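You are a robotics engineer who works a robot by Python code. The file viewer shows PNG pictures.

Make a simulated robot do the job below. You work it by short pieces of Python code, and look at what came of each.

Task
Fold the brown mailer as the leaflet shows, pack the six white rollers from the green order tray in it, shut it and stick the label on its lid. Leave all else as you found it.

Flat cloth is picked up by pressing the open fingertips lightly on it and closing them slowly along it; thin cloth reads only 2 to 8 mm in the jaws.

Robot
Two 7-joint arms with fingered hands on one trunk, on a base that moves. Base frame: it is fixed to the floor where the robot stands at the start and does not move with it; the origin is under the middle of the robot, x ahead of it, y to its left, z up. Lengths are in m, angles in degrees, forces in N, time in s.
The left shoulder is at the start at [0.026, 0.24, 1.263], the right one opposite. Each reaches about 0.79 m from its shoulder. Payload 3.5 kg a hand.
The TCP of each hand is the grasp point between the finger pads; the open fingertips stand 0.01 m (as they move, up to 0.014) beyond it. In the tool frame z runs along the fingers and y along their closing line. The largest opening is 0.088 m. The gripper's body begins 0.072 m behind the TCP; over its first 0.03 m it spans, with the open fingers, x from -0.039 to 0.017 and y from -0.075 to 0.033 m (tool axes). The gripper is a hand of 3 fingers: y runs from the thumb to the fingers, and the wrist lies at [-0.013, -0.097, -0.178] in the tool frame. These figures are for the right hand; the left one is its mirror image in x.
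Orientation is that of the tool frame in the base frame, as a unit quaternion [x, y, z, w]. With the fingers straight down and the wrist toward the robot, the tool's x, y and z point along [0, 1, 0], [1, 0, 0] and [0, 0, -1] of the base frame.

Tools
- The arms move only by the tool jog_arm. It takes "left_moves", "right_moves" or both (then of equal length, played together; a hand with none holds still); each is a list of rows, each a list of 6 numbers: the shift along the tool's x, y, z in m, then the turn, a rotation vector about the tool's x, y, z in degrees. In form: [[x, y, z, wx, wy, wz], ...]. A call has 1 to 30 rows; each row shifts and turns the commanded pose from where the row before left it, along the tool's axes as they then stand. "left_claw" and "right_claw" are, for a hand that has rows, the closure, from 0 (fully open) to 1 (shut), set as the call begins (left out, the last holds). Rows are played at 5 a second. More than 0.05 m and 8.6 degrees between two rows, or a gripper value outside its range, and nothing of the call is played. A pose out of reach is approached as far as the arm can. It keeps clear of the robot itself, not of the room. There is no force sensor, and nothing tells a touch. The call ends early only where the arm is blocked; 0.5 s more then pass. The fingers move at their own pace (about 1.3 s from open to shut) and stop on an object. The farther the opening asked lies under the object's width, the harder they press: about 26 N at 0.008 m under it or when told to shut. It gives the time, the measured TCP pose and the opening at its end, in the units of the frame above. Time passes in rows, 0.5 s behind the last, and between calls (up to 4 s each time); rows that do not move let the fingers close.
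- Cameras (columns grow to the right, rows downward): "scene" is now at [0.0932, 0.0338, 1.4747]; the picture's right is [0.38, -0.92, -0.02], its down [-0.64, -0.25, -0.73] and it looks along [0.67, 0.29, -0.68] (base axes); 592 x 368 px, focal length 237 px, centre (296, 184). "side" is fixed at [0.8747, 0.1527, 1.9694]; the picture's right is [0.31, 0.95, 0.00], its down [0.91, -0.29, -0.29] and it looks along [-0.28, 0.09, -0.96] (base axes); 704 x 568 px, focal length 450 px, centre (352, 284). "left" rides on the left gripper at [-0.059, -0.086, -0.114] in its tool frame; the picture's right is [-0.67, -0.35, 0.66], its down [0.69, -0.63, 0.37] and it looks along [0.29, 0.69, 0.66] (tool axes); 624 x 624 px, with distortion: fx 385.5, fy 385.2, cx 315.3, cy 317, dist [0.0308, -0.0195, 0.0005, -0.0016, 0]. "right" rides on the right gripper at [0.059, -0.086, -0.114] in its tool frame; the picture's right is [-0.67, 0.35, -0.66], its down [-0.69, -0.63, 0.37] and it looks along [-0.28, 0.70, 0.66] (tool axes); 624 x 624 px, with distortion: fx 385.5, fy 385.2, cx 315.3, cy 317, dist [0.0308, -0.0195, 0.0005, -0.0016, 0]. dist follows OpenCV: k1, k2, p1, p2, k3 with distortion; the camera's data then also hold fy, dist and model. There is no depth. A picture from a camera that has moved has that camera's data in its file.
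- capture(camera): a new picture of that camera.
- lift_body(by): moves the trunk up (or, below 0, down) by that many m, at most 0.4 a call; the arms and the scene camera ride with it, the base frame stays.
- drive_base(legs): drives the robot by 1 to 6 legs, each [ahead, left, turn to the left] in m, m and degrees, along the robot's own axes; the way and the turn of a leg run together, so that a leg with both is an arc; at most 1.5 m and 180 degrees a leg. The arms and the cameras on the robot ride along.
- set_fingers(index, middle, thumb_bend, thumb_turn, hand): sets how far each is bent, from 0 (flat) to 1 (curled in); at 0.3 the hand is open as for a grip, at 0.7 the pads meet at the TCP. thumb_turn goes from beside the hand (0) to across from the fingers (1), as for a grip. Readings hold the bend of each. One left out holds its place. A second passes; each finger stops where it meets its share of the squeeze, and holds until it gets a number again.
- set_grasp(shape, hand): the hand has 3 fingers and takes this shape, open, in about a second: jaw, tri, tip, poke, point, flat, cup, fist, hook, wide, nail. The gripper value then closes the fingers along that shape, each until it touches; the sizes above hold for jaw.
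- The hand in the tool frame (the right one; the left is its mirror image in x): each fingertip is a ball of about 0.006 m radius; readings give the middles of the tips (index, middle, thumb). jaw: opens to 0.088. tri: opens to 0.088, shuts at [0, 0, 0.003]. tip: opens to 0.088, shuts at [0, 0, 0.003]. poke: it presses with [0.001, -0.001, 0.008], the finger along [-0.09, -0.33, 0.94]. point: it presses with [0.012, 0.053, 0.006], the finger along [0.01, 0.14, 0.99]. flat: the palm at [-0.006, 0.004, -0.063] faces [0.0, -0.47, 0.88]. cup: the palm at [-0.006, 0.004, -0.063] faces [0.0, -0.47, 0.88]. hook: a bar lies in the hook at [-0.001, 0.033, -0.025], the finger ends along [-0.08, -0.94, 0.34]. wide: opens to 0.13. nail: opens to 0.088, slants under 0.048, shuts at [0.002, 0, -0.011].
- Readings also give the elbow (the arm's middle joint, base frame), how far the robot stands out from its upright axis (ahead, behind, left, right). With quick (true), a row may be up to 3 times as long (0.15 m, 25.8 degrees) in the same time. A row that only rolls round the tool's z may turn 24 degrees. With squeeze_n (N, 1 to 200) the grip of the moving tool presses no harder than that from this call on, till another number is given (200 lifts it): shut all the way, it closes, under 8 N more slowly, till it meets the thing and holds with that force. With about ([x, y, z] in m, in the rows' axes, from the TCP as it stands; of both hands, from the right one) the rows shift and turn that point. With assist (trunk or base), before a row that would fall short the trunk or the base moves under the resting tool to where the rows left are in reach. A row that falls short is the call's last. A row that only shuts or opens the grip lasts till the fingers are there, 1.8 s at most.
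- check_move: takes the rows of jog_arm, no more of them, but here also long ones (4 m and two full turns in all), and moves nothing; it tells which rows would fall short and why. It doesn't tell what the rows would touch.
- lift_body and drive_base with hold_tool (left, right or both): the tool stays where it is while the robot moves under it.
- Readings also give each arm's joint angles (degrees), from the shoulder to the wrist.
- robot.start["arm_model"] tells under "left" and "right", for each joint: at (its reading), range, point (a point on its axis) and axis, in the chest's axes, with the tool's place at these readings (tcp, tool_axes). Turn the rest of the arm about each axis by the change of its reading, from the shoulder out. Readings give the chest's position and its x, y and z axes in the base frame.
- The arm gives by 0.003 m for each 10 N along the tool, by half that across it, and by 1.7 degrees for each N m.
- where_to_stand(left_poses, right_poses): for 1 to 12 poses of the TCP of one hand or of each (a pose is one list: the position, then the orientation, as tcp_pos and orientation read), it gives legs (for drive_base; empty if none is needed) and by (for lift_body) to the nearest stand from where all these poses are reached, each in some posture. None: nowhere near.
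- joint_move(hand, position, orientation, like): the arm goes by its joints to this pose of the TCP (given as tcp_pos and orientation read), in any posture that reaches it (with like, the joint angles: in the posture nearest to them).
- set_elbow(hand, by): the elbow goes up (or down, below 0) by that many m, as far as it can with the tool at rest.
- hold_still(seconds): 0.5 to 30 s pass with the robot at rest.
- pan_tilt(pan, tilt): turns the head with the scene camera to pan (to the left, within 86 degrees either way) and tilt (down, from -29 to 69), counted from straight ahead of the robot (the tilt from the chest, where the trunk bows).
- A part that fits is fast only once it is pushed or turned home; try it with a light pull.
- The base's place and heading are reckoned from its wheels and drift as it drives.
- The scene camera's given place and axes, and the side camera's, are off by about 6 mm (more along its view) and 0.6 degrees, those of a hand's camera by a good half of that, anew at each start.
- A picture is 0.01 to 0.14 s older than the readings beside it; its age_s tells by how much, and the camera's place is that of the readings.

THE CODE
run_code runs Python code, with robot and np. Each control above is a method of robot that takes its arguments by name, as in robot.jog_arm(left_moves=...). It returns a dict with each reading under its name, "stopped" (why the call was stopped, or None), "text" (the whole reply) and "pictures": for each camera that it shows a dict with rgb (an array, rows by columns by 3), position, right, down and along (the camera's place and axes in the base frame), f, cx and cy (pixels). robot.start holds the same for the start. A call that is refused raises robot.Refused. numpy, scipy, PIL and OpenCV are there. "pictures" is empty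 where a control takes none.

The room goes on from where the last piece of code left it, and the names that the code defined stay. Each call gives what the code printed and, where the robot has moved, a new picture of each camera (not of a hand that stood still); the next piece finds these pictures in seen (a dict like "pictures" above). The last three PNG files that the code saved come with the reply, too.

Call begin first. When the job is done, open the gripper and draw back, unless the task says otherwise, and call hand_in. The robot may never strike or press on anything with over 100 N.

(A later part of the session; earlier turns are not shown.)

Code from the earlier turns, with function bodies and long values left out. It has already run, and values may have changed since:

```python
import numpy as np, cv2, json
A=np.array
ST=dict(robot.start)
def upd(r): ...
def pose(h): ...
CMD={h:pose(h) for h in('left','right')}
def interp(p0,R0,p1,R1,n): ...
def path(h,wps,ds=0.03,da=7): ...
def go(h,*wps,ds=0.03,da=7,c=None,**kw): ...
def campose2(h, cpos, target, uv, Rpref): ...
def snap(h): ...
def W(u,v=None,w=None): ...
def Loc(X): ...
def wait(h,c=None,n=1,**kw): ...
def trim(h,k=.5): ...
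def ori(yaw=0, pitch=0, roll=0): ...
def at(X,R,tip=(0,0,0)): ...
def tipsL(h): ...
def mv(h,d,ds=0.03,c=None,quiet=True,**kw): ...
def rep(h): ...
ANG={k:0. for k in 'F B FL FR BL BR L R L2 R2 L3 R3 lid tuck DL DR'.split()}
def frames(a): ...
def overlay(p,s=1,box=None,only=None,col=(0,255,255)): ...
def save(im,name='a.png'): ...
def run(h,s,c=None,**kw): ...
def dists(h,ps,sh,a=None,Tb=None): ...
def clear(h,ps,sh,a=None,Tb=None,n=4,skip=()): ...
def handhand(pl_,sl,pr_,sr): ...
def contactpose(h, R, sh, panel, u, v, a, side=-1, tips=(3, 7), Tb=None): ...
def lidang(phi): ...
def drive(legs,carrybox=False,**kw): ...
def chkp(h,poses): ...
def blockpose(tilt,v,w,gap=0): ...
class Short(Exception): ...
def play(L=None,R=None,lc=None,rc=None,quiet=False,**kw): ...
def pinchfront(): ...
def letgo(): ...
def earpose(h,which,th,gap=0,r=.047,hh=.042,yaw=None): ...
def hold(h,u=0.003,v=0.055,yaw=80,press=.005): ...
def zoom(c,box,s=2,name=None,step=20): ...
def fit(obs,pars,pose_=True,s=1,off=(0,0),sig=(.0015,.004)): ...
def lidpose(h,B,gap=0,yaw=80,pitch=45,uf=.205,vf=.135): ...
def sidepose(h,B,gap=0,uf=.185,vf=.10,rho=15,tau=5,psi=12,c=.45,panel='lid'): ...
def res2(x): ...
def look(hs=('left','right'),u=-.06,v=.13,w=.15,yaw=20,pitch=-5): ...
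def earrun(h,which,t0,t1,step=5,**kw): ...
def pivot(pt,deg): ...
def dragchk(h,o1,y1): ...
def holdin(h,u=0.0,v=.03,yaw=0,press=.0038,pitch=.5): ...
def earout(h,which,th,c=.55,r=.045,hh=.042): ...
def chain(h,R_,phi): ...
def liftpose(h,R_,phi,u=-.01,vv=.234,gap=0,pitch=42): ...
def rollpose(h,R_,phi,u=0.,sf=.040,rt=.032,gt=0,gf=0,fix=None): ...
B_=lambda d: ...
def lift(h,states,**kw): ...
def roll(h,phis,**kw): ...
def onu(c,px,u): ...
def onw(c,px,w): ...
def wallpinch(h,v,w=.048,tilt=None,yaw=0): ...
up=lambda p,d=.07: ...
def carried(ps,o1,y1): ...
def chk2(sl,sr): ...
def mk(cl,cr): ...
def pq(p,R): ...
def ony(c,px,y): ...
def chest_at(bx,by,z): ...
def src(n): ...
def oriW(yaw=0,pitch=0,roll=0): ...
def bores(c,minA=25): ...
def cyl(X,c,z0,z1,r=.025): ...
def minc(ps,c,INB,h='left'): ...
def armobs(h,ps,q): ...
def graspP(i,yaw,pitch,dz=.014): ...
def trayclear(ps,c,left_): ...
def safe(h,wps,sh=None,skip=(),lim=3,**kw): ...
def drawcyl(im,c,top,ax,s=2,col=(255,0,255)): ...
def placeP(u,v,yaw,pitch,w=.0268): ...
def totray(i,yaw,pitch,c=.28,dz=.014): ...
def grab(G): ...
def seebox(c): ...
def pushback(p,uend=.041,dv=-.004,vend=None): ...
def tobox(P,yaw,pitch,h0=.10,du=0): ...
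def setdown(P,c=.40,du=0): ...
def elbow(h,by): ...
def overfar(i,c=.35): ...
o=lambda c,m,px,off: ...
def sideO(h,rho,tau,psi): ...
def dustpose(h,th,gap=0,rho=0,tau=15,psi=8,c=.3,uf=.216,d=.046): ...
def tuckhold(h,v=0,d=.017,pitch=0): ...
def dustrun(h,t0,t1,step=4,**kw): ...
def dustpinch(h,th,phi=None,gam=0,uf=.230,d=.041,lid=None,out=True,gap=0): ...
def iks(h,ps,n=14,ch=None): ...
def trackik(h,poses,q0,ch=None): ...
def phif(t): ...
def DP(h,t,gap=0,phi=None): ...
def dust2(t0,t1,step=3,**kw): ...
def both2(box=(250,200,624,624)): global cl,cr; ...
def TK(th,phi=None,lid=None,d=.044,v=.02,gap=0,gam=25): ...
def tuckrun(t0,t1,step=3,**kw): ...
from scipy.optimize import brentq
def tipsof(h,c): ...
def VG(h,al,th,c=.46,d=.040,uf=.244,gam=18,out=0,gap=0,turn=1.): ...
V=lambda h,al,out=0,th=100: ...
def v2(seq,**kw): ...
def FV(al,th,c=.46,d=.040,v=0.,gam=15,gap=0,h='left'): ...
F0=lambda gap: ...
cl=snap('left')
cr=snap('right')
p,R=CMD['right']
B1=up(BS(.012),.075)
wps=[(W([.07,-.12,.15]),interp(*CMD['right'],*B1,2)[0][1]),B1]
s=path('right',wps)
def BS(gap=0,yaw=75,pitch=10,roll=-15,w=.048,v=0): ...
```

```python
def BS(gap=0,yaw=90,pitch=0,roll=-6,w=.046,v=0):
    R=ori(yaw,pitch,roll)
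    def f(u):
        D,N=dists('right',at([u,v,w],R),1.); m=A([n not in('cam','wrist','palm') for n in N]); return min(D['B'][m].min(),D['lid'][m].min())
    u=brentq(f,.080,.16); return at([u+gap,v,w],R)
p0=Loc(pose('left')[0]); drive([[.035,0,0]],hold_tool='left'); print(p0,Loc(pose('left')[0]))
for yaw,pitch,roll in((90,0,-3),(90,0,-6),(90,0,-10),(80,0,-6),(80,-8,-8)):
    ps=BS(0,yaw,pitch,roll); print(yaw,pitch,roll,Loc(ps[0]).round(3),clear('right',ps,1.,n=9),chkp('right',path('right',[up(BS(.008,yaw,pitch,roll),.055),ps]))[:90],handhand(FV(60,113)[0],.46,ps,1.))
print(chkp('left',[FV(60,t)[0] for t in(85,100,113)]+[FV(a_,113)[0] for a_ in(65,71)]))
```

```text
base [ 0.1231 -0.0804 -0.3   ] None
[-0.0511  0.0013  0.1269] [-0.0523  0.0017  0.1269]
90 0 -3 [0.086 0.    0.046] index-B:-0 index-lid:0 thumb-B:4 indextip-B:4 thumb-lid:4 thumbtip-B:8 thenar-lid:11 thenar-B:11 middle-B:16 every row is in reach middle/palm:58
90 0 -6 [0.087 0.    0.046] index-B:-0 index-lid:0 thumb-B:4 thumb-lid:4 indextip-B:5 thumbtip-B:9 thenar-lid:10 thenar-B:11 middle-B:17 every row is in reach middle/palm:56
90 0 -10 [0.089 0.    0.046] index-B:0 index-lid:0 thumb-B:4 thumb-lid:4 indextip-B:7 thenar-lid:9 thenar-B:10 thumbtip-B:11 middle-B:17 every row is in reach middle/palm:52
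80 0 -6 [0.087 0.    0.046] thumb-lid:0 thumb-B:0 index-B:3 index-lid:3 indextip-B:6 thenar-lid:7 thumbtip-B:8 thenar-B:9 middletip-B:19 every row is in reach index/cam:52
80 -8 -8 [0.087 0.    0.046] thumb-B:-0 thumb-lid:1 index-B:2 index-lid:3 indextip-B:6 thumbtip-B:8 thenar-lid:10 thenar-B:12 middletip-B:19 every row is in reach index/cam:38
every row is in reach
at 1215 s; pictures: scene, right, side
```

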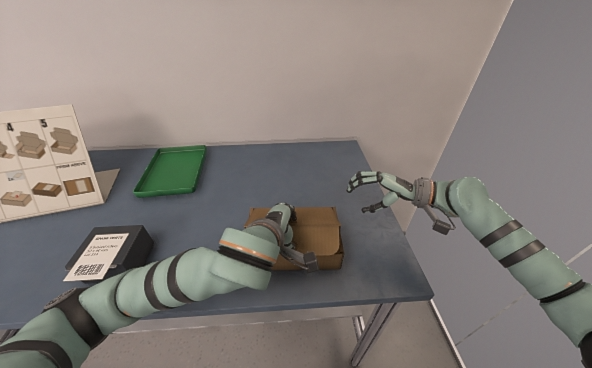

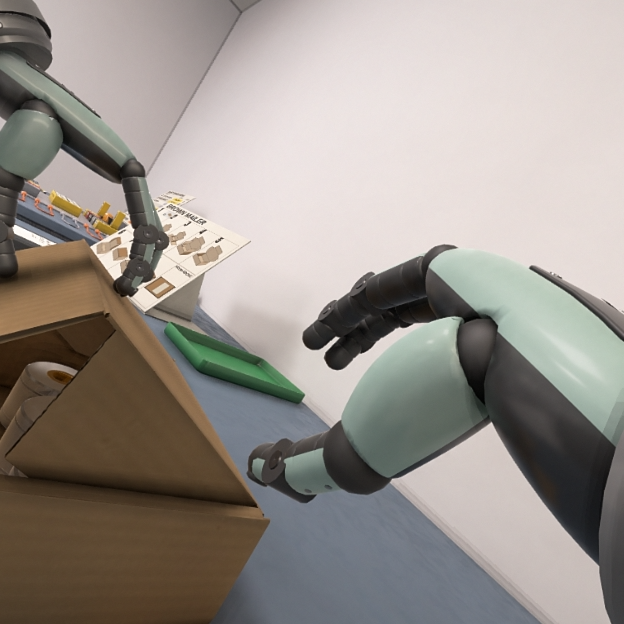

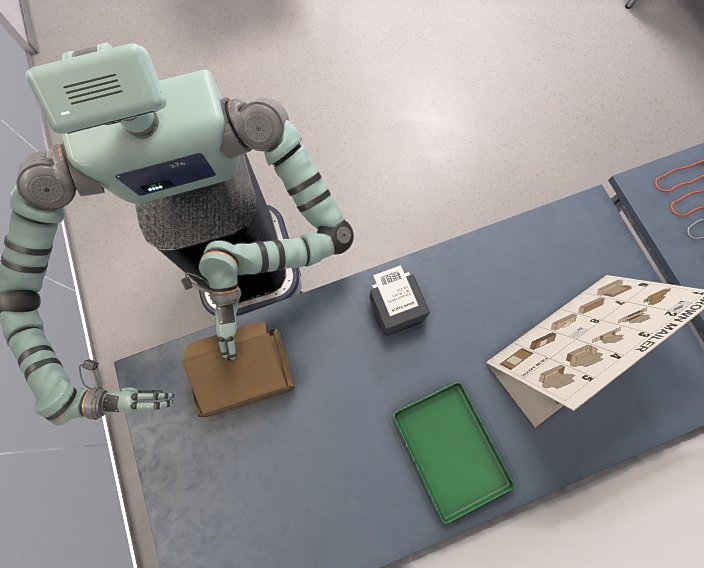

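```python
BS_=lambda gap: BS(gap,90,0,-4,v=-.012)
B1=up(BS_(.012),.06)
wps=[(W([.085,-.12,.14]),interp(*CMD['right'],*B1,2)[0][1]),B1]
s=path('right',wps); print(min((handhand(pose('left'),.46,x,.7) for x in s),key=lambda t:float(t.split(':')[1])))
safe('right',wps,.7,c=.97,quiet=True,squeeze_n=26); trim('right')
safe('right',[BS_(.010)],1.,ds=.015,quiet=True); trim('right'); go('right',BS_(.0005),ds=.003,quiet=True); rep('right'); rep('left'); print(ST['right_elbow'],ST['left_elbow'])
cl=snap('left');cr=snap('right'); save(overlay(cr,2),'b.png')
```

```text
middle/palm:91
clear indextip-lid:35 at 9/10
clear index-B:10 at 2/3
r cmd [ 87. -12.  46.] err [-0.2  0.1  0.7] tips [[82.4, -4.6, 43.1], [95.8, -5.0, 43.8], [87.4, -20.5, 45.1]] bend [0.69, 0.69, 0.68, 1.0]
l cmd [-52.3   1.7 126.9] err [0.2 0.3 0.9] tips [[-22.1, -3.2, 135.3], [-22.9, 8.5, 130.9], [-80.9, 1.0, 115.2]] bend [0.48, 0.49, 0.47, 1.0]
[0.5018, -0.3151, 1.046] [0.4416, 0.2454, 0.9476]
at 1221 s; pictures: scene, right, side, b.png
```

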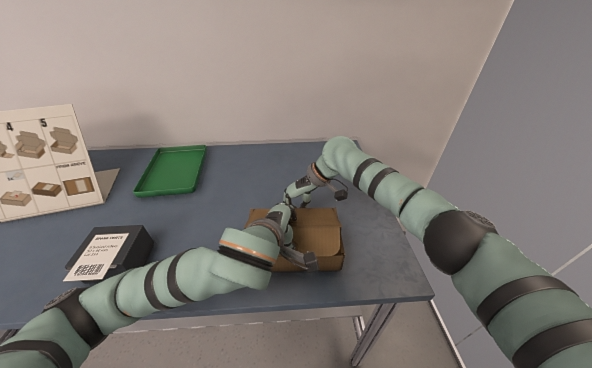

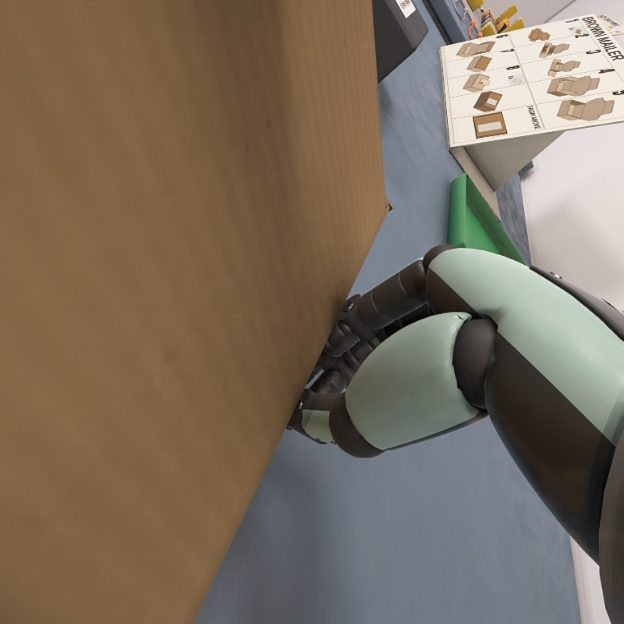

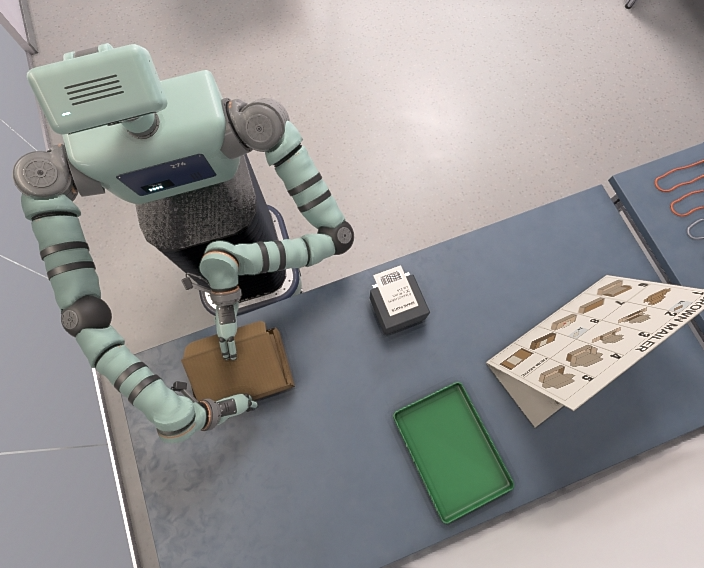

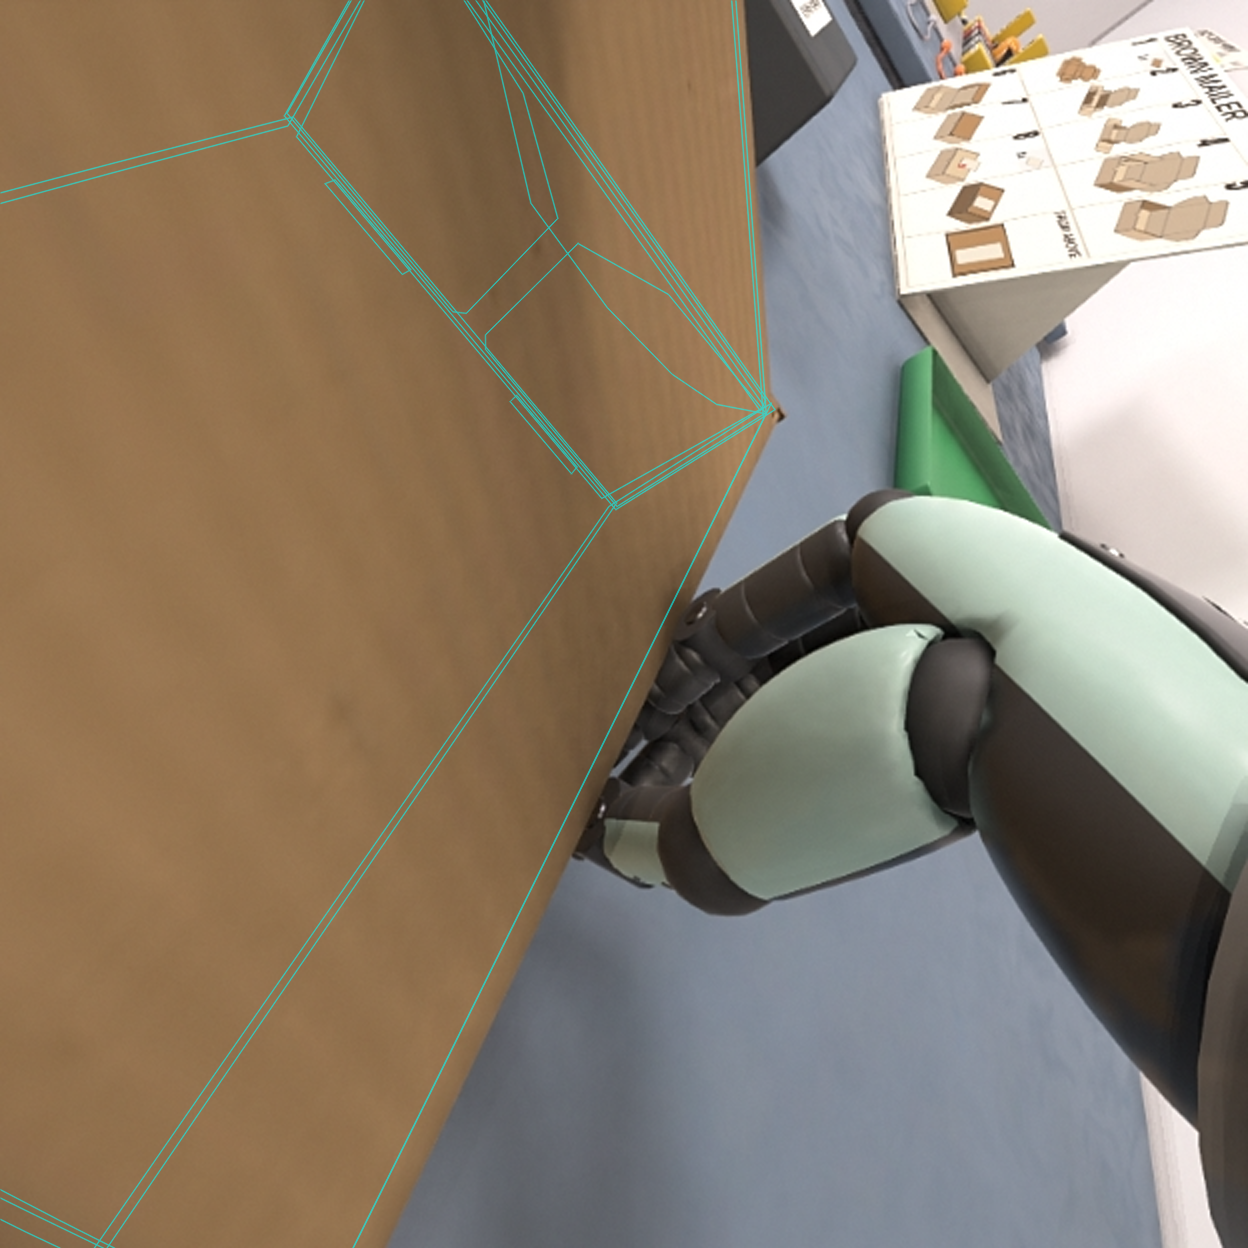

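```python
elbow('left',.07)
run('left',[FV(59+(t-77)/36*.5,t)[0] for t in np.arange(77,114,3.)],quiet=True); rep('left'); rep('right'); ANG['tuck']=107; ANG['lid']=59.5
cl=snap('left'); save(overlay(cl,2,(200,200,624,624)),'a.png'); save(zoom(cl,(200,200,624,624),2),'b.png')
```

```text
elbow None [0.4698, 0.2668, 1.0173] [70.5, 39.7, -62.1, 125.3, 51.8, -108.0, 128.2]
l cmd [-32.5   0.7 111.9] err [1.  2.2 1.9] tips [[-2.1, -2.4, 123.1], [-3.9, 10.3, 119.4], [-60.0, 0.3, 100.1]] bend [0.48, 0.49, 0.47, 0.99]
r cmd [ 87. -12.  46.] err [-0.1  0.3  1. ] tips [[81.8, -3.8, 43.0], [95.8, -4.8, 44.1], [87.5, -20.3, 45.4]] bend [0.68, 0.69, 0.68, 1.0]
at 1225 s; pictures: scene, left, side, a.png, b.png
```

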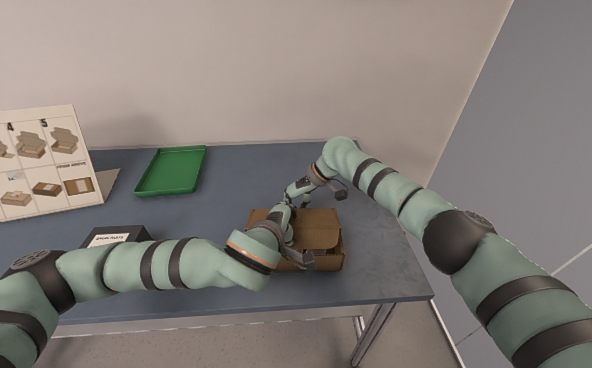

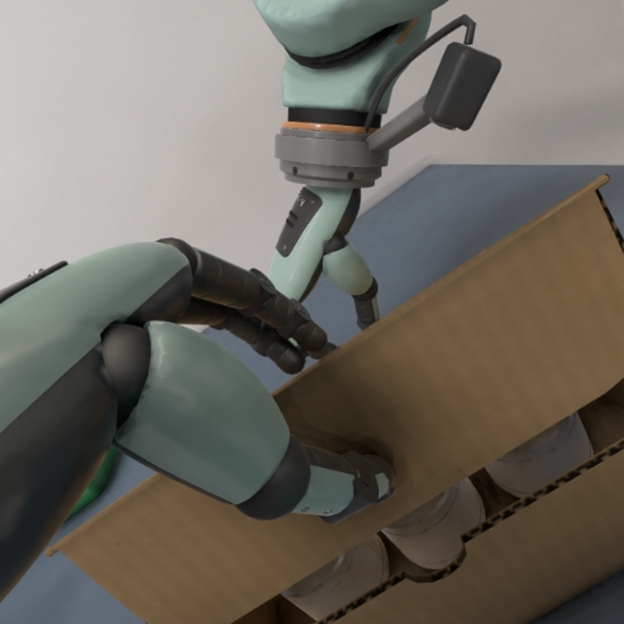

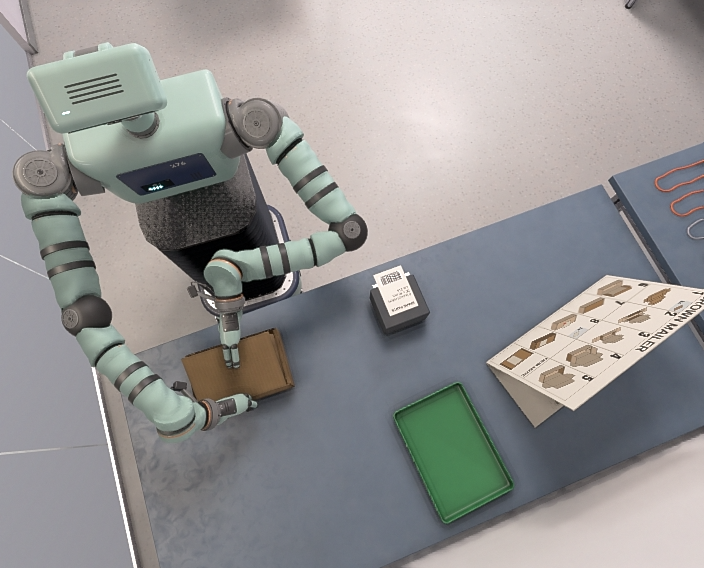

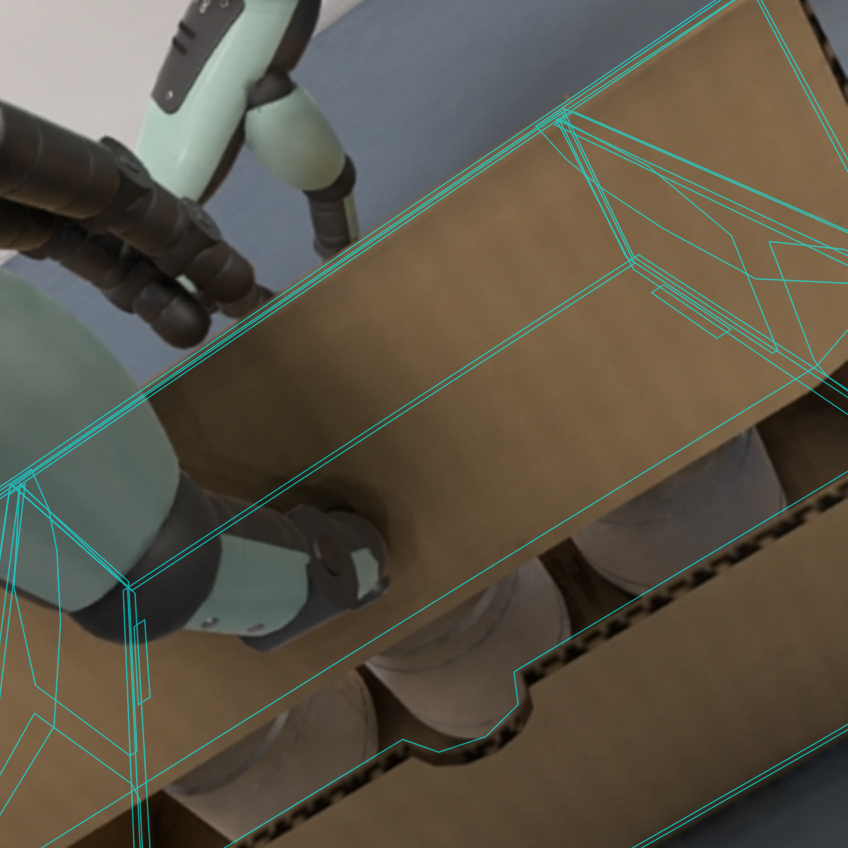

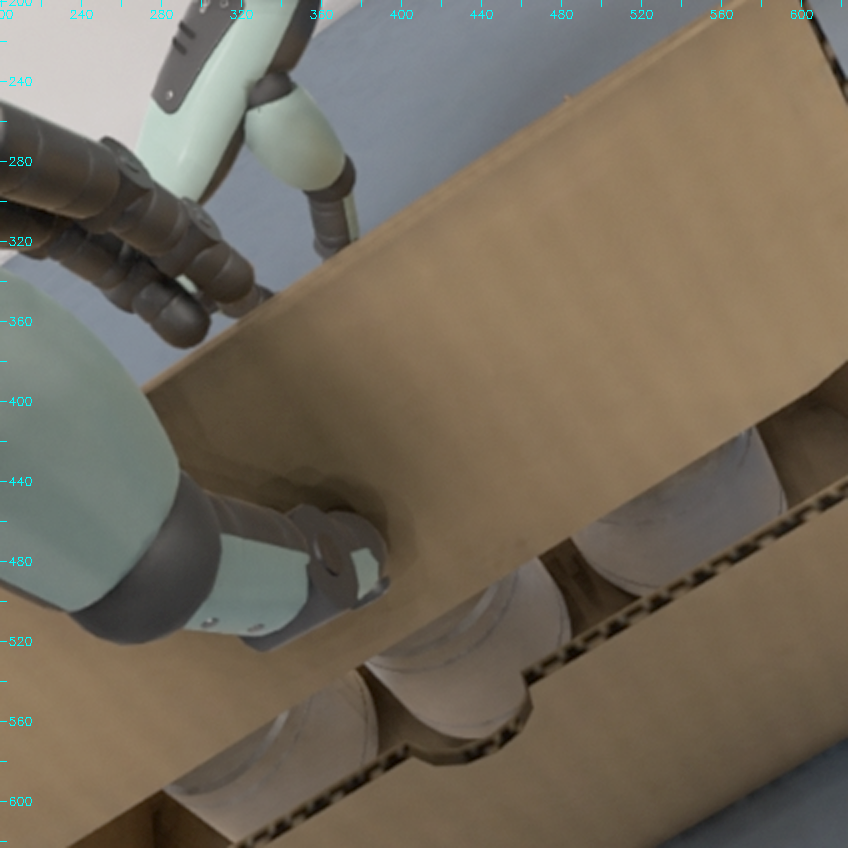

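```python
run('left',[FV(al,np.interp(al,[60,71],[113,110]))[0] for al in np.arange(60,71.1,1.0)],quiet=True); rep('left'); ANG['tuck']=108; ANG['lid']=70
cl=snap('left'); save(overlay(cl,2,(200,200,624,624)),'a.png')
```

```text
l cmd [-41.8   0.7  90.9] err [0.7 2.  0.7] tips [[-14.2, -2.4, 106.9], [-14.0, 11.4, 103.7], [-65.8, 2.1, 71.6]] bend [0.48, 0.48, 0.48, 1.0]
at 1228 s; pictures: scene, left, side, a.png
```

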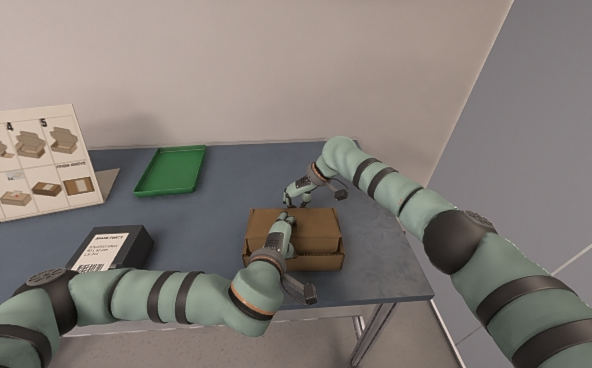

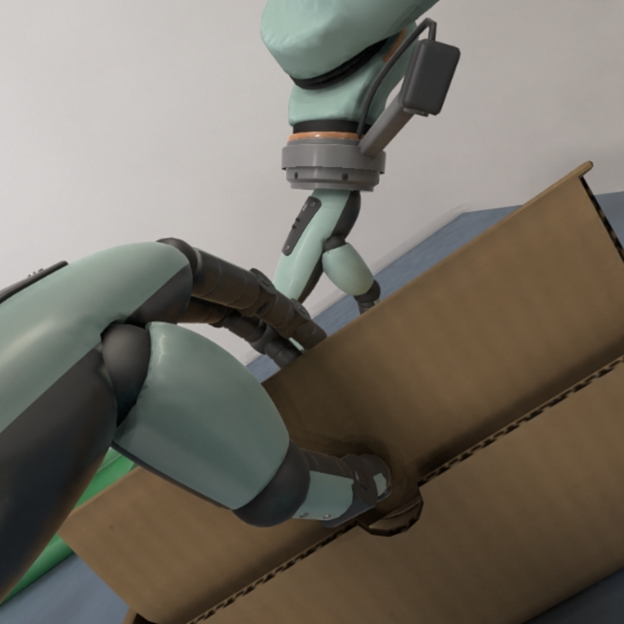

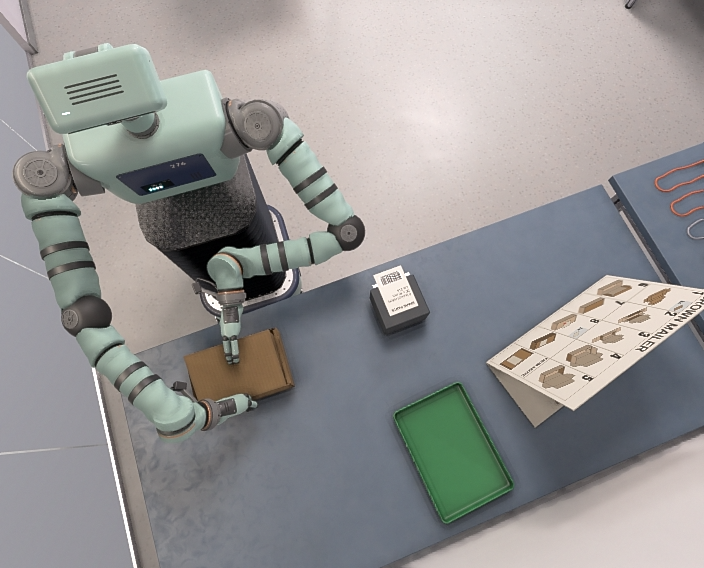

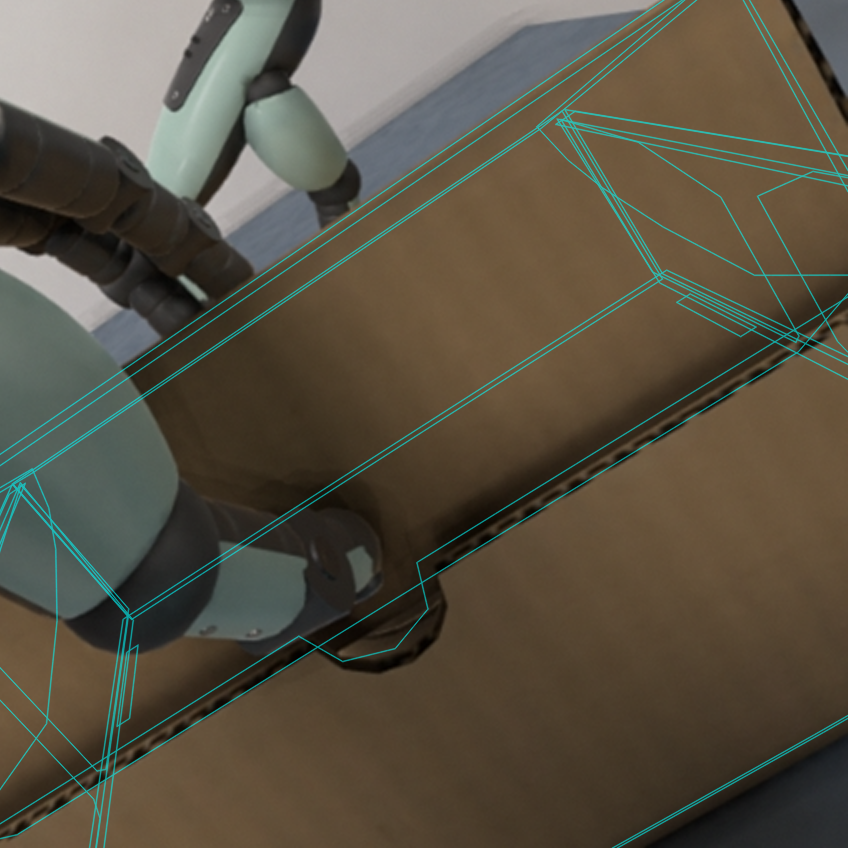

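```python
run('left',[FV(71.5,t)[0] for t in(107,103,99,95,92)],quiet=True); rep('left')
def LP(al,pitch,uf=.252,v=.003,roll=-15,c=.46,h='left',press=0):
    a=dict(ANG); a['lid']=al; p,R=contactpose(h,ori(0,pitch,roll),c,'lid',uf,v,a); return (p-A([0,0,press+.0005]),R),a
T_=np.linalg.inv(frames(dict(ANG,lid=71.5))['lid']); print(tipsL('left')@T_[:3,:3].T+T_[:3,3], FV(71.5,92)[1]['pitch'])
seq=[(72,30),(72.5,24),(73,18),(74,12),(76,8),(78,5),(80,2),(82,0)]
for al,pt in seq:
    ps,a=LP(al,pt,uf=.247); a['tuck']=np.interp(al,[70,90],[100,90]); print(al,clear('left',ps,.46,a,n=2,skip=('indextip','middletip')))
```

```text
l cmd [-54.3   0.7  93.9] err [0.4 1.2 2.2] tips [[-27.4, -3.2, 112.0], [-27.1, 10.6, 108.8], [-75.8, 2.2, 76.5]] bend [0.48, 0.48, 0.47, 1.0]
[[ 0.2468 -0.0032 -0.0127]
 [ 0.2454  0.0106 -0.0098]
 [ 0.2813  0.0022  0.0364]] 34.68112475859657
72 thumbtip-tuck:9 middle-lid:12
72.5 middle-lid:12 index-lid:13
73 middle-lid:12 index-lid:13
74 middle-lid:12 index-lid:13
76 middle-lid:11 index-lid:13
78 middle-lid:11 index-lid:13
80 middle-lid:10 index-lid:13
82 middle-lid:10 index-lid:13
at 1229 s; pictures: scene, left, side
```

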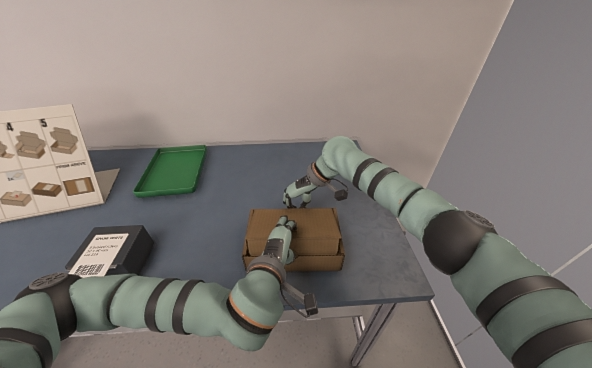

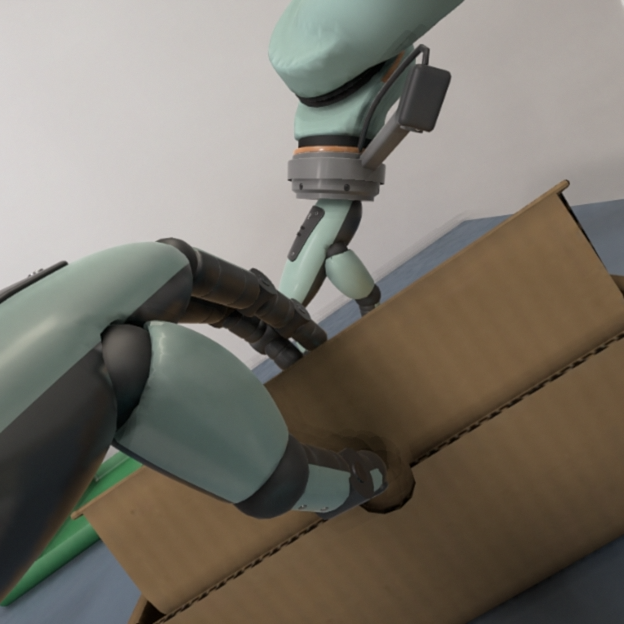

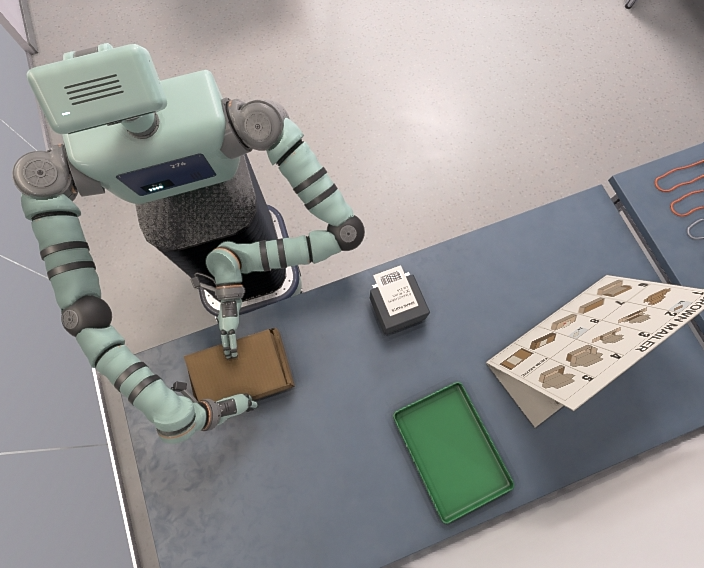

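```python
go('left',*[LP(al,pt,uf=.247)[0] for al,pt in seq],ds=.004,da=3,quiet=True); rep('left'); ANG['lid']=81; ANG['tuck']=94
mv('right',[.008,0,0],ds=.004); mv('right',[0,0,.07],ds=.02)
WP=campose2('right',W([-.10,-.31,.17]),W([-.02,-.09,.06]),(180,330),sideO('right',20,20,0))
print(Loc(WP[0]),clear('right',WP,.5))
safe('right',[(W([.04,-.17,.14]),interp(*CMD['right'],*WP,2)[0][1]),WP],.6,c=.6,quiet=True)
cr=snap('right'); save(overlay(cr,2),'a.png'); print(ST['right_elbow'])
```

```text
l cmd [-64.6   1.5  93.8] err [ 0.6 -0.5  2.2] tips [[-33.2, -4.3, 94.0], [-34.9, 9.5, 89.6], [-93.5, 1.7, 92.5]] bend [0.48, 0.48, 0.47, 1.0]
[-0.0585 -0.2063  0.0621] middle-table:37 middletip-table:40 indextip-table:51 index-table:52
clear middle-table:39 at 17/18
[0.2987, -0.5799, 0.9955]
at 1238 s; pictures: scene, right, left, side, a.png
```

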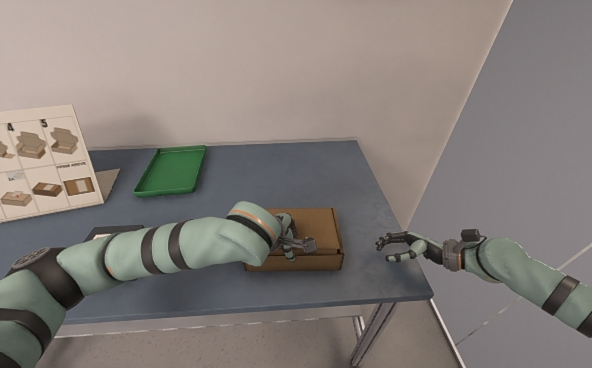

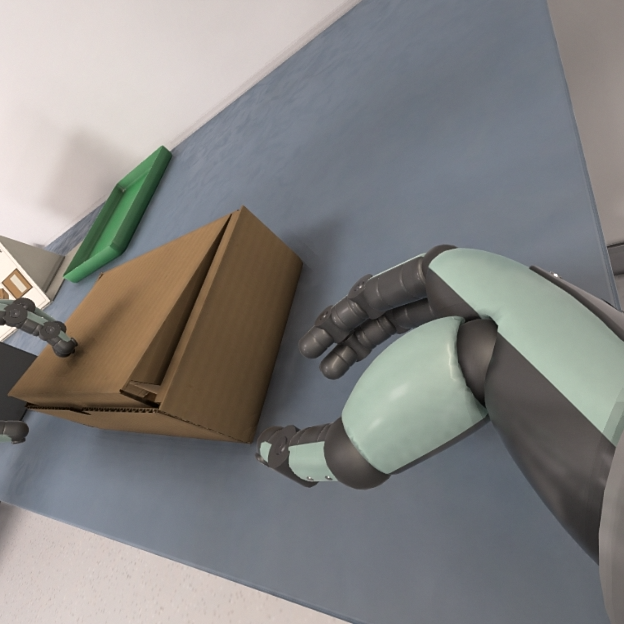

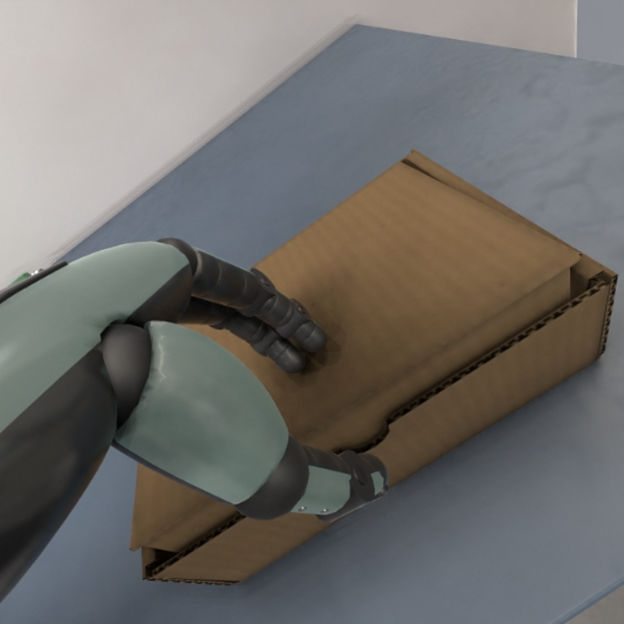

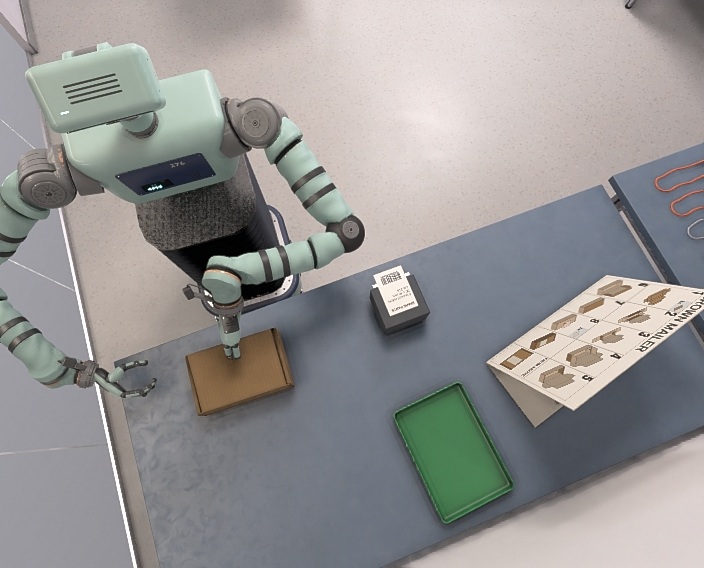

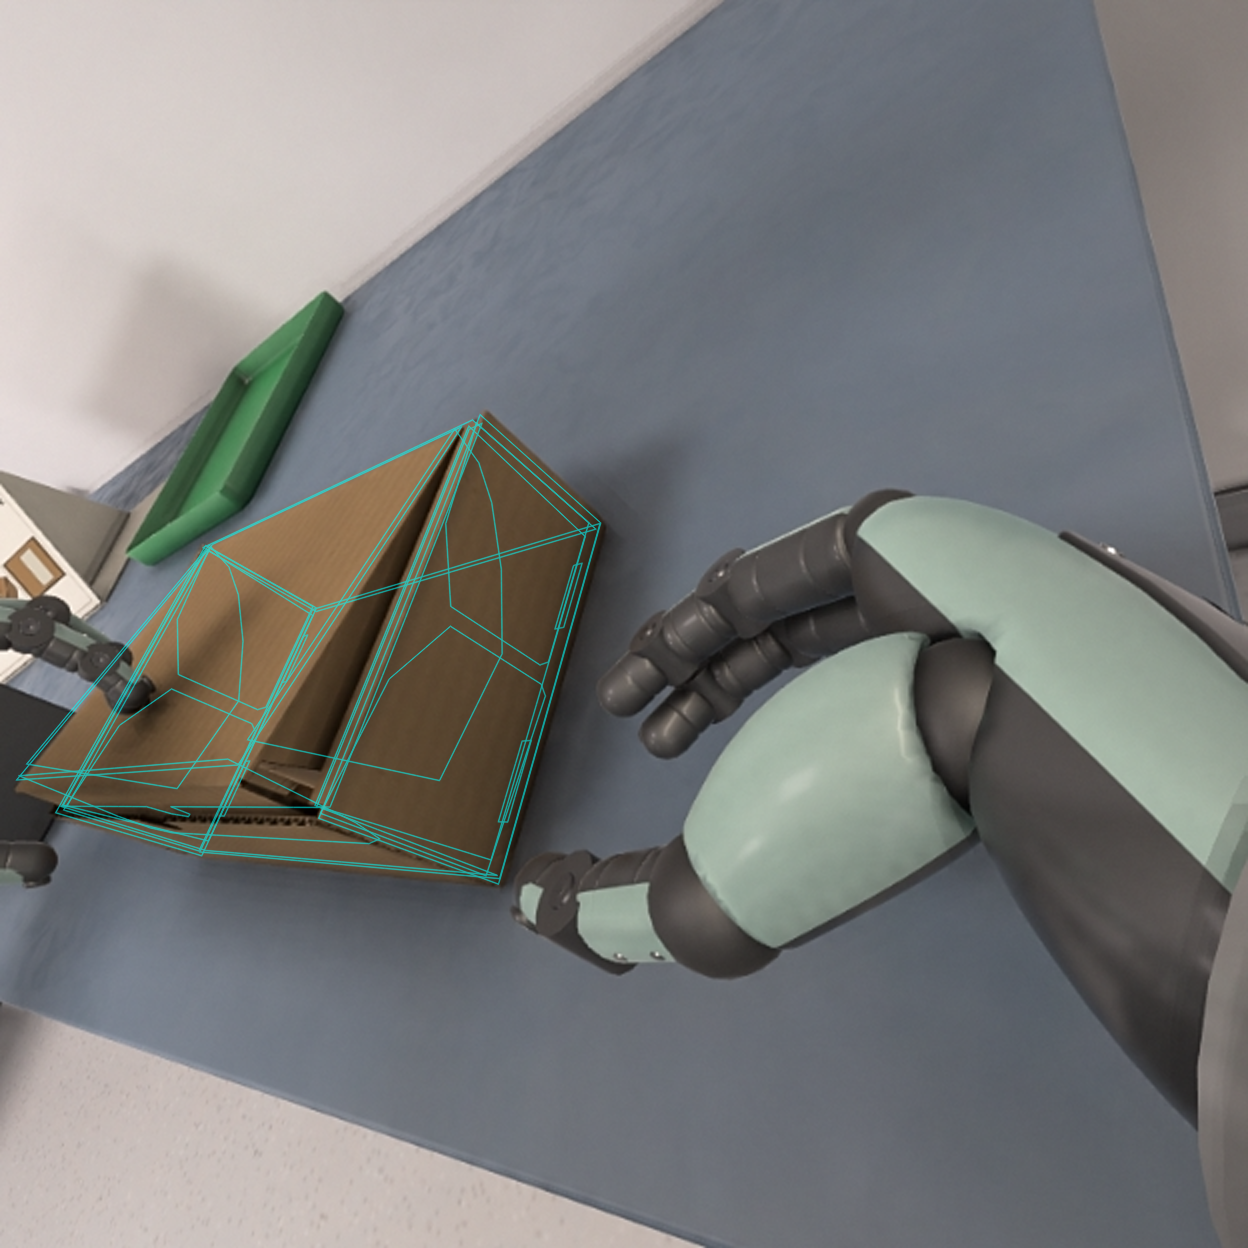

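```python
go('left',*[LP(al,-2,uf=.249)[0] for al in(84,86,88,90)],ds=.003,da=3,quiet=True); rep('left'); ANG['lid']=90; ANG['tuck']=90
cr=snap('right'); save(overlay(cr,3,(0,190,330,470)),'a.png'); save(zoom(cr,(0,190,330,470),3),'b.png')
```

```text
l cmd [-68.7   1.5  80. ] err [ 1.7 -1.1  2.6] tips [[-36.3, -4.9, 79.4], [-39.0, 8.8, 75.9], [-96.6, 1.2, 80.1]] bend [0.48, 0.49, 0.47, 1.0]
at 1240 s; pictures: scene, left, side, a.png, b.png
```

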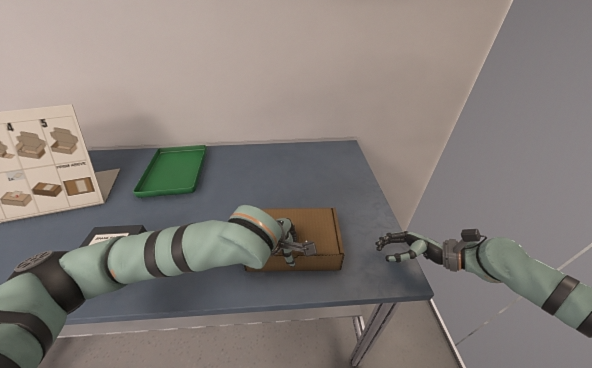

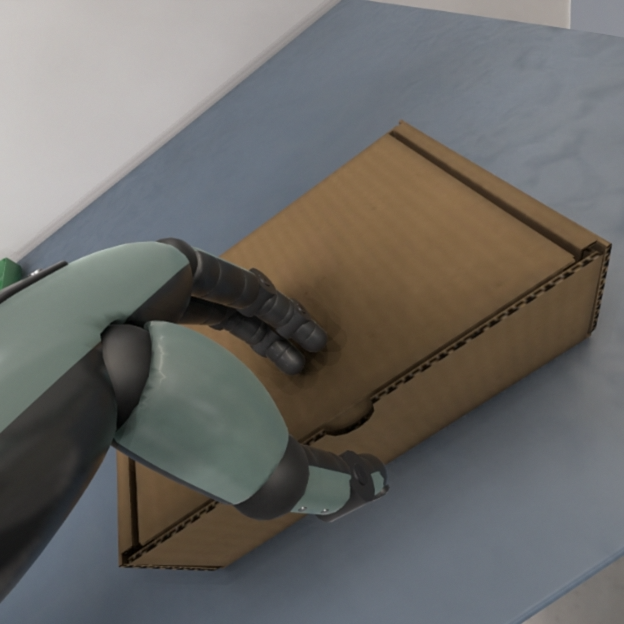

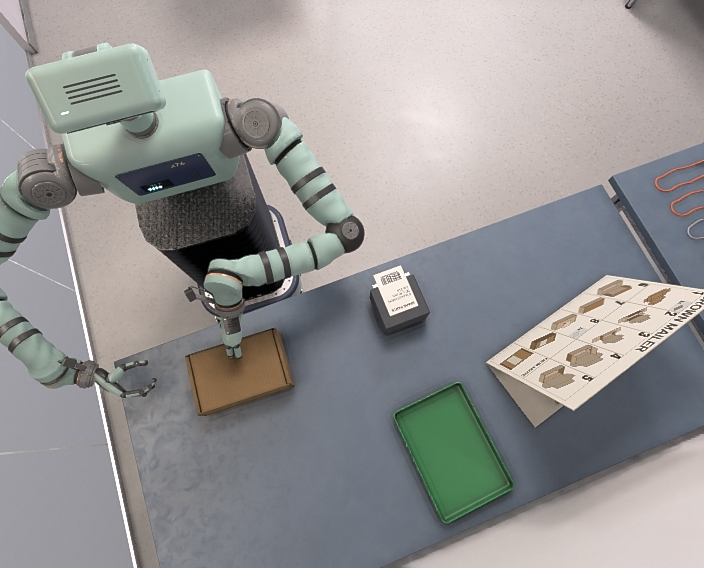

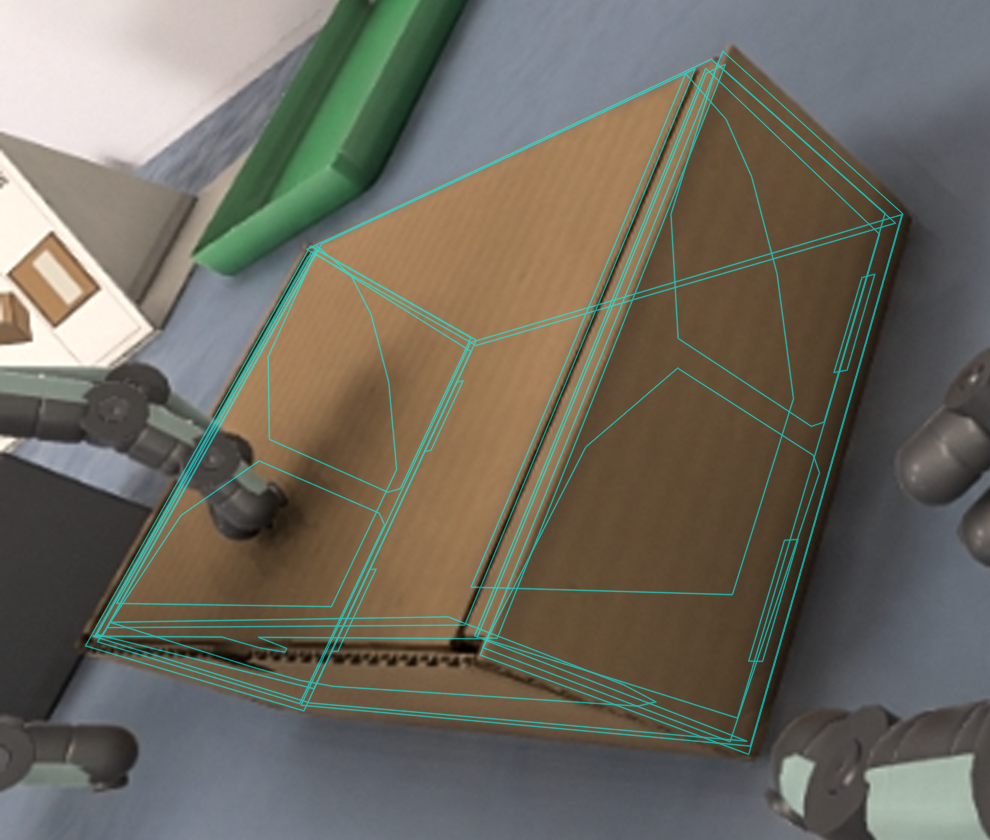

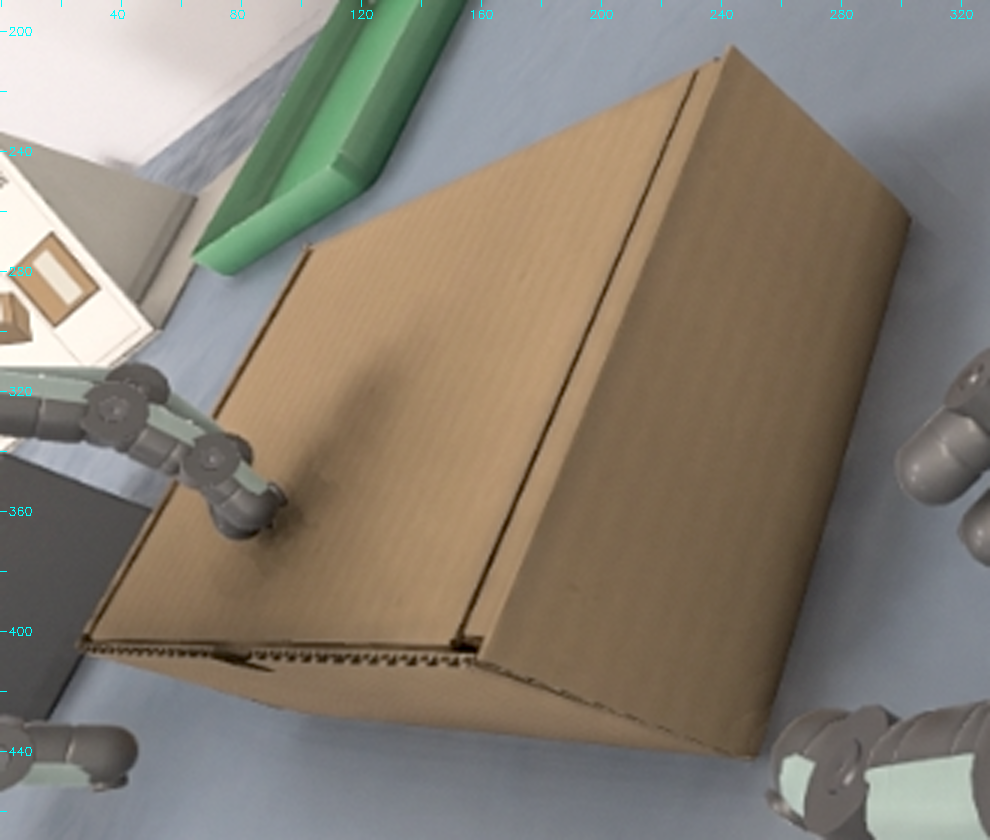

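```python
go('left',LP(91,-2,uf=.249)[0],ds=.002,quiet=True); wait('left',n=5); rep('left')
c_a=snap('right')
mv('left',[0,0,.015],ds=.004); mv('left',[0,0,.06],ds=.02); upd(robot.hold_still(seconds=5))
cr=snap('right'); save(np.hstack([zoom(c_a,(0,300,260,470),3),zoom(cr,(0,300,260,470),3)]),'b.png')
```

```text
l cmd [-68.8   1.5  78.1] err [1.2 0.3 1.5] tips [[-36.9, -3.5, 76.4], [-38.0, 9.2, 72.7], [-97.2, 2.4, 77.1]] bend [0.48, 0.48, 0.47, 1.0]
at 1250 s; pictures: scene, left, side, b.png
```

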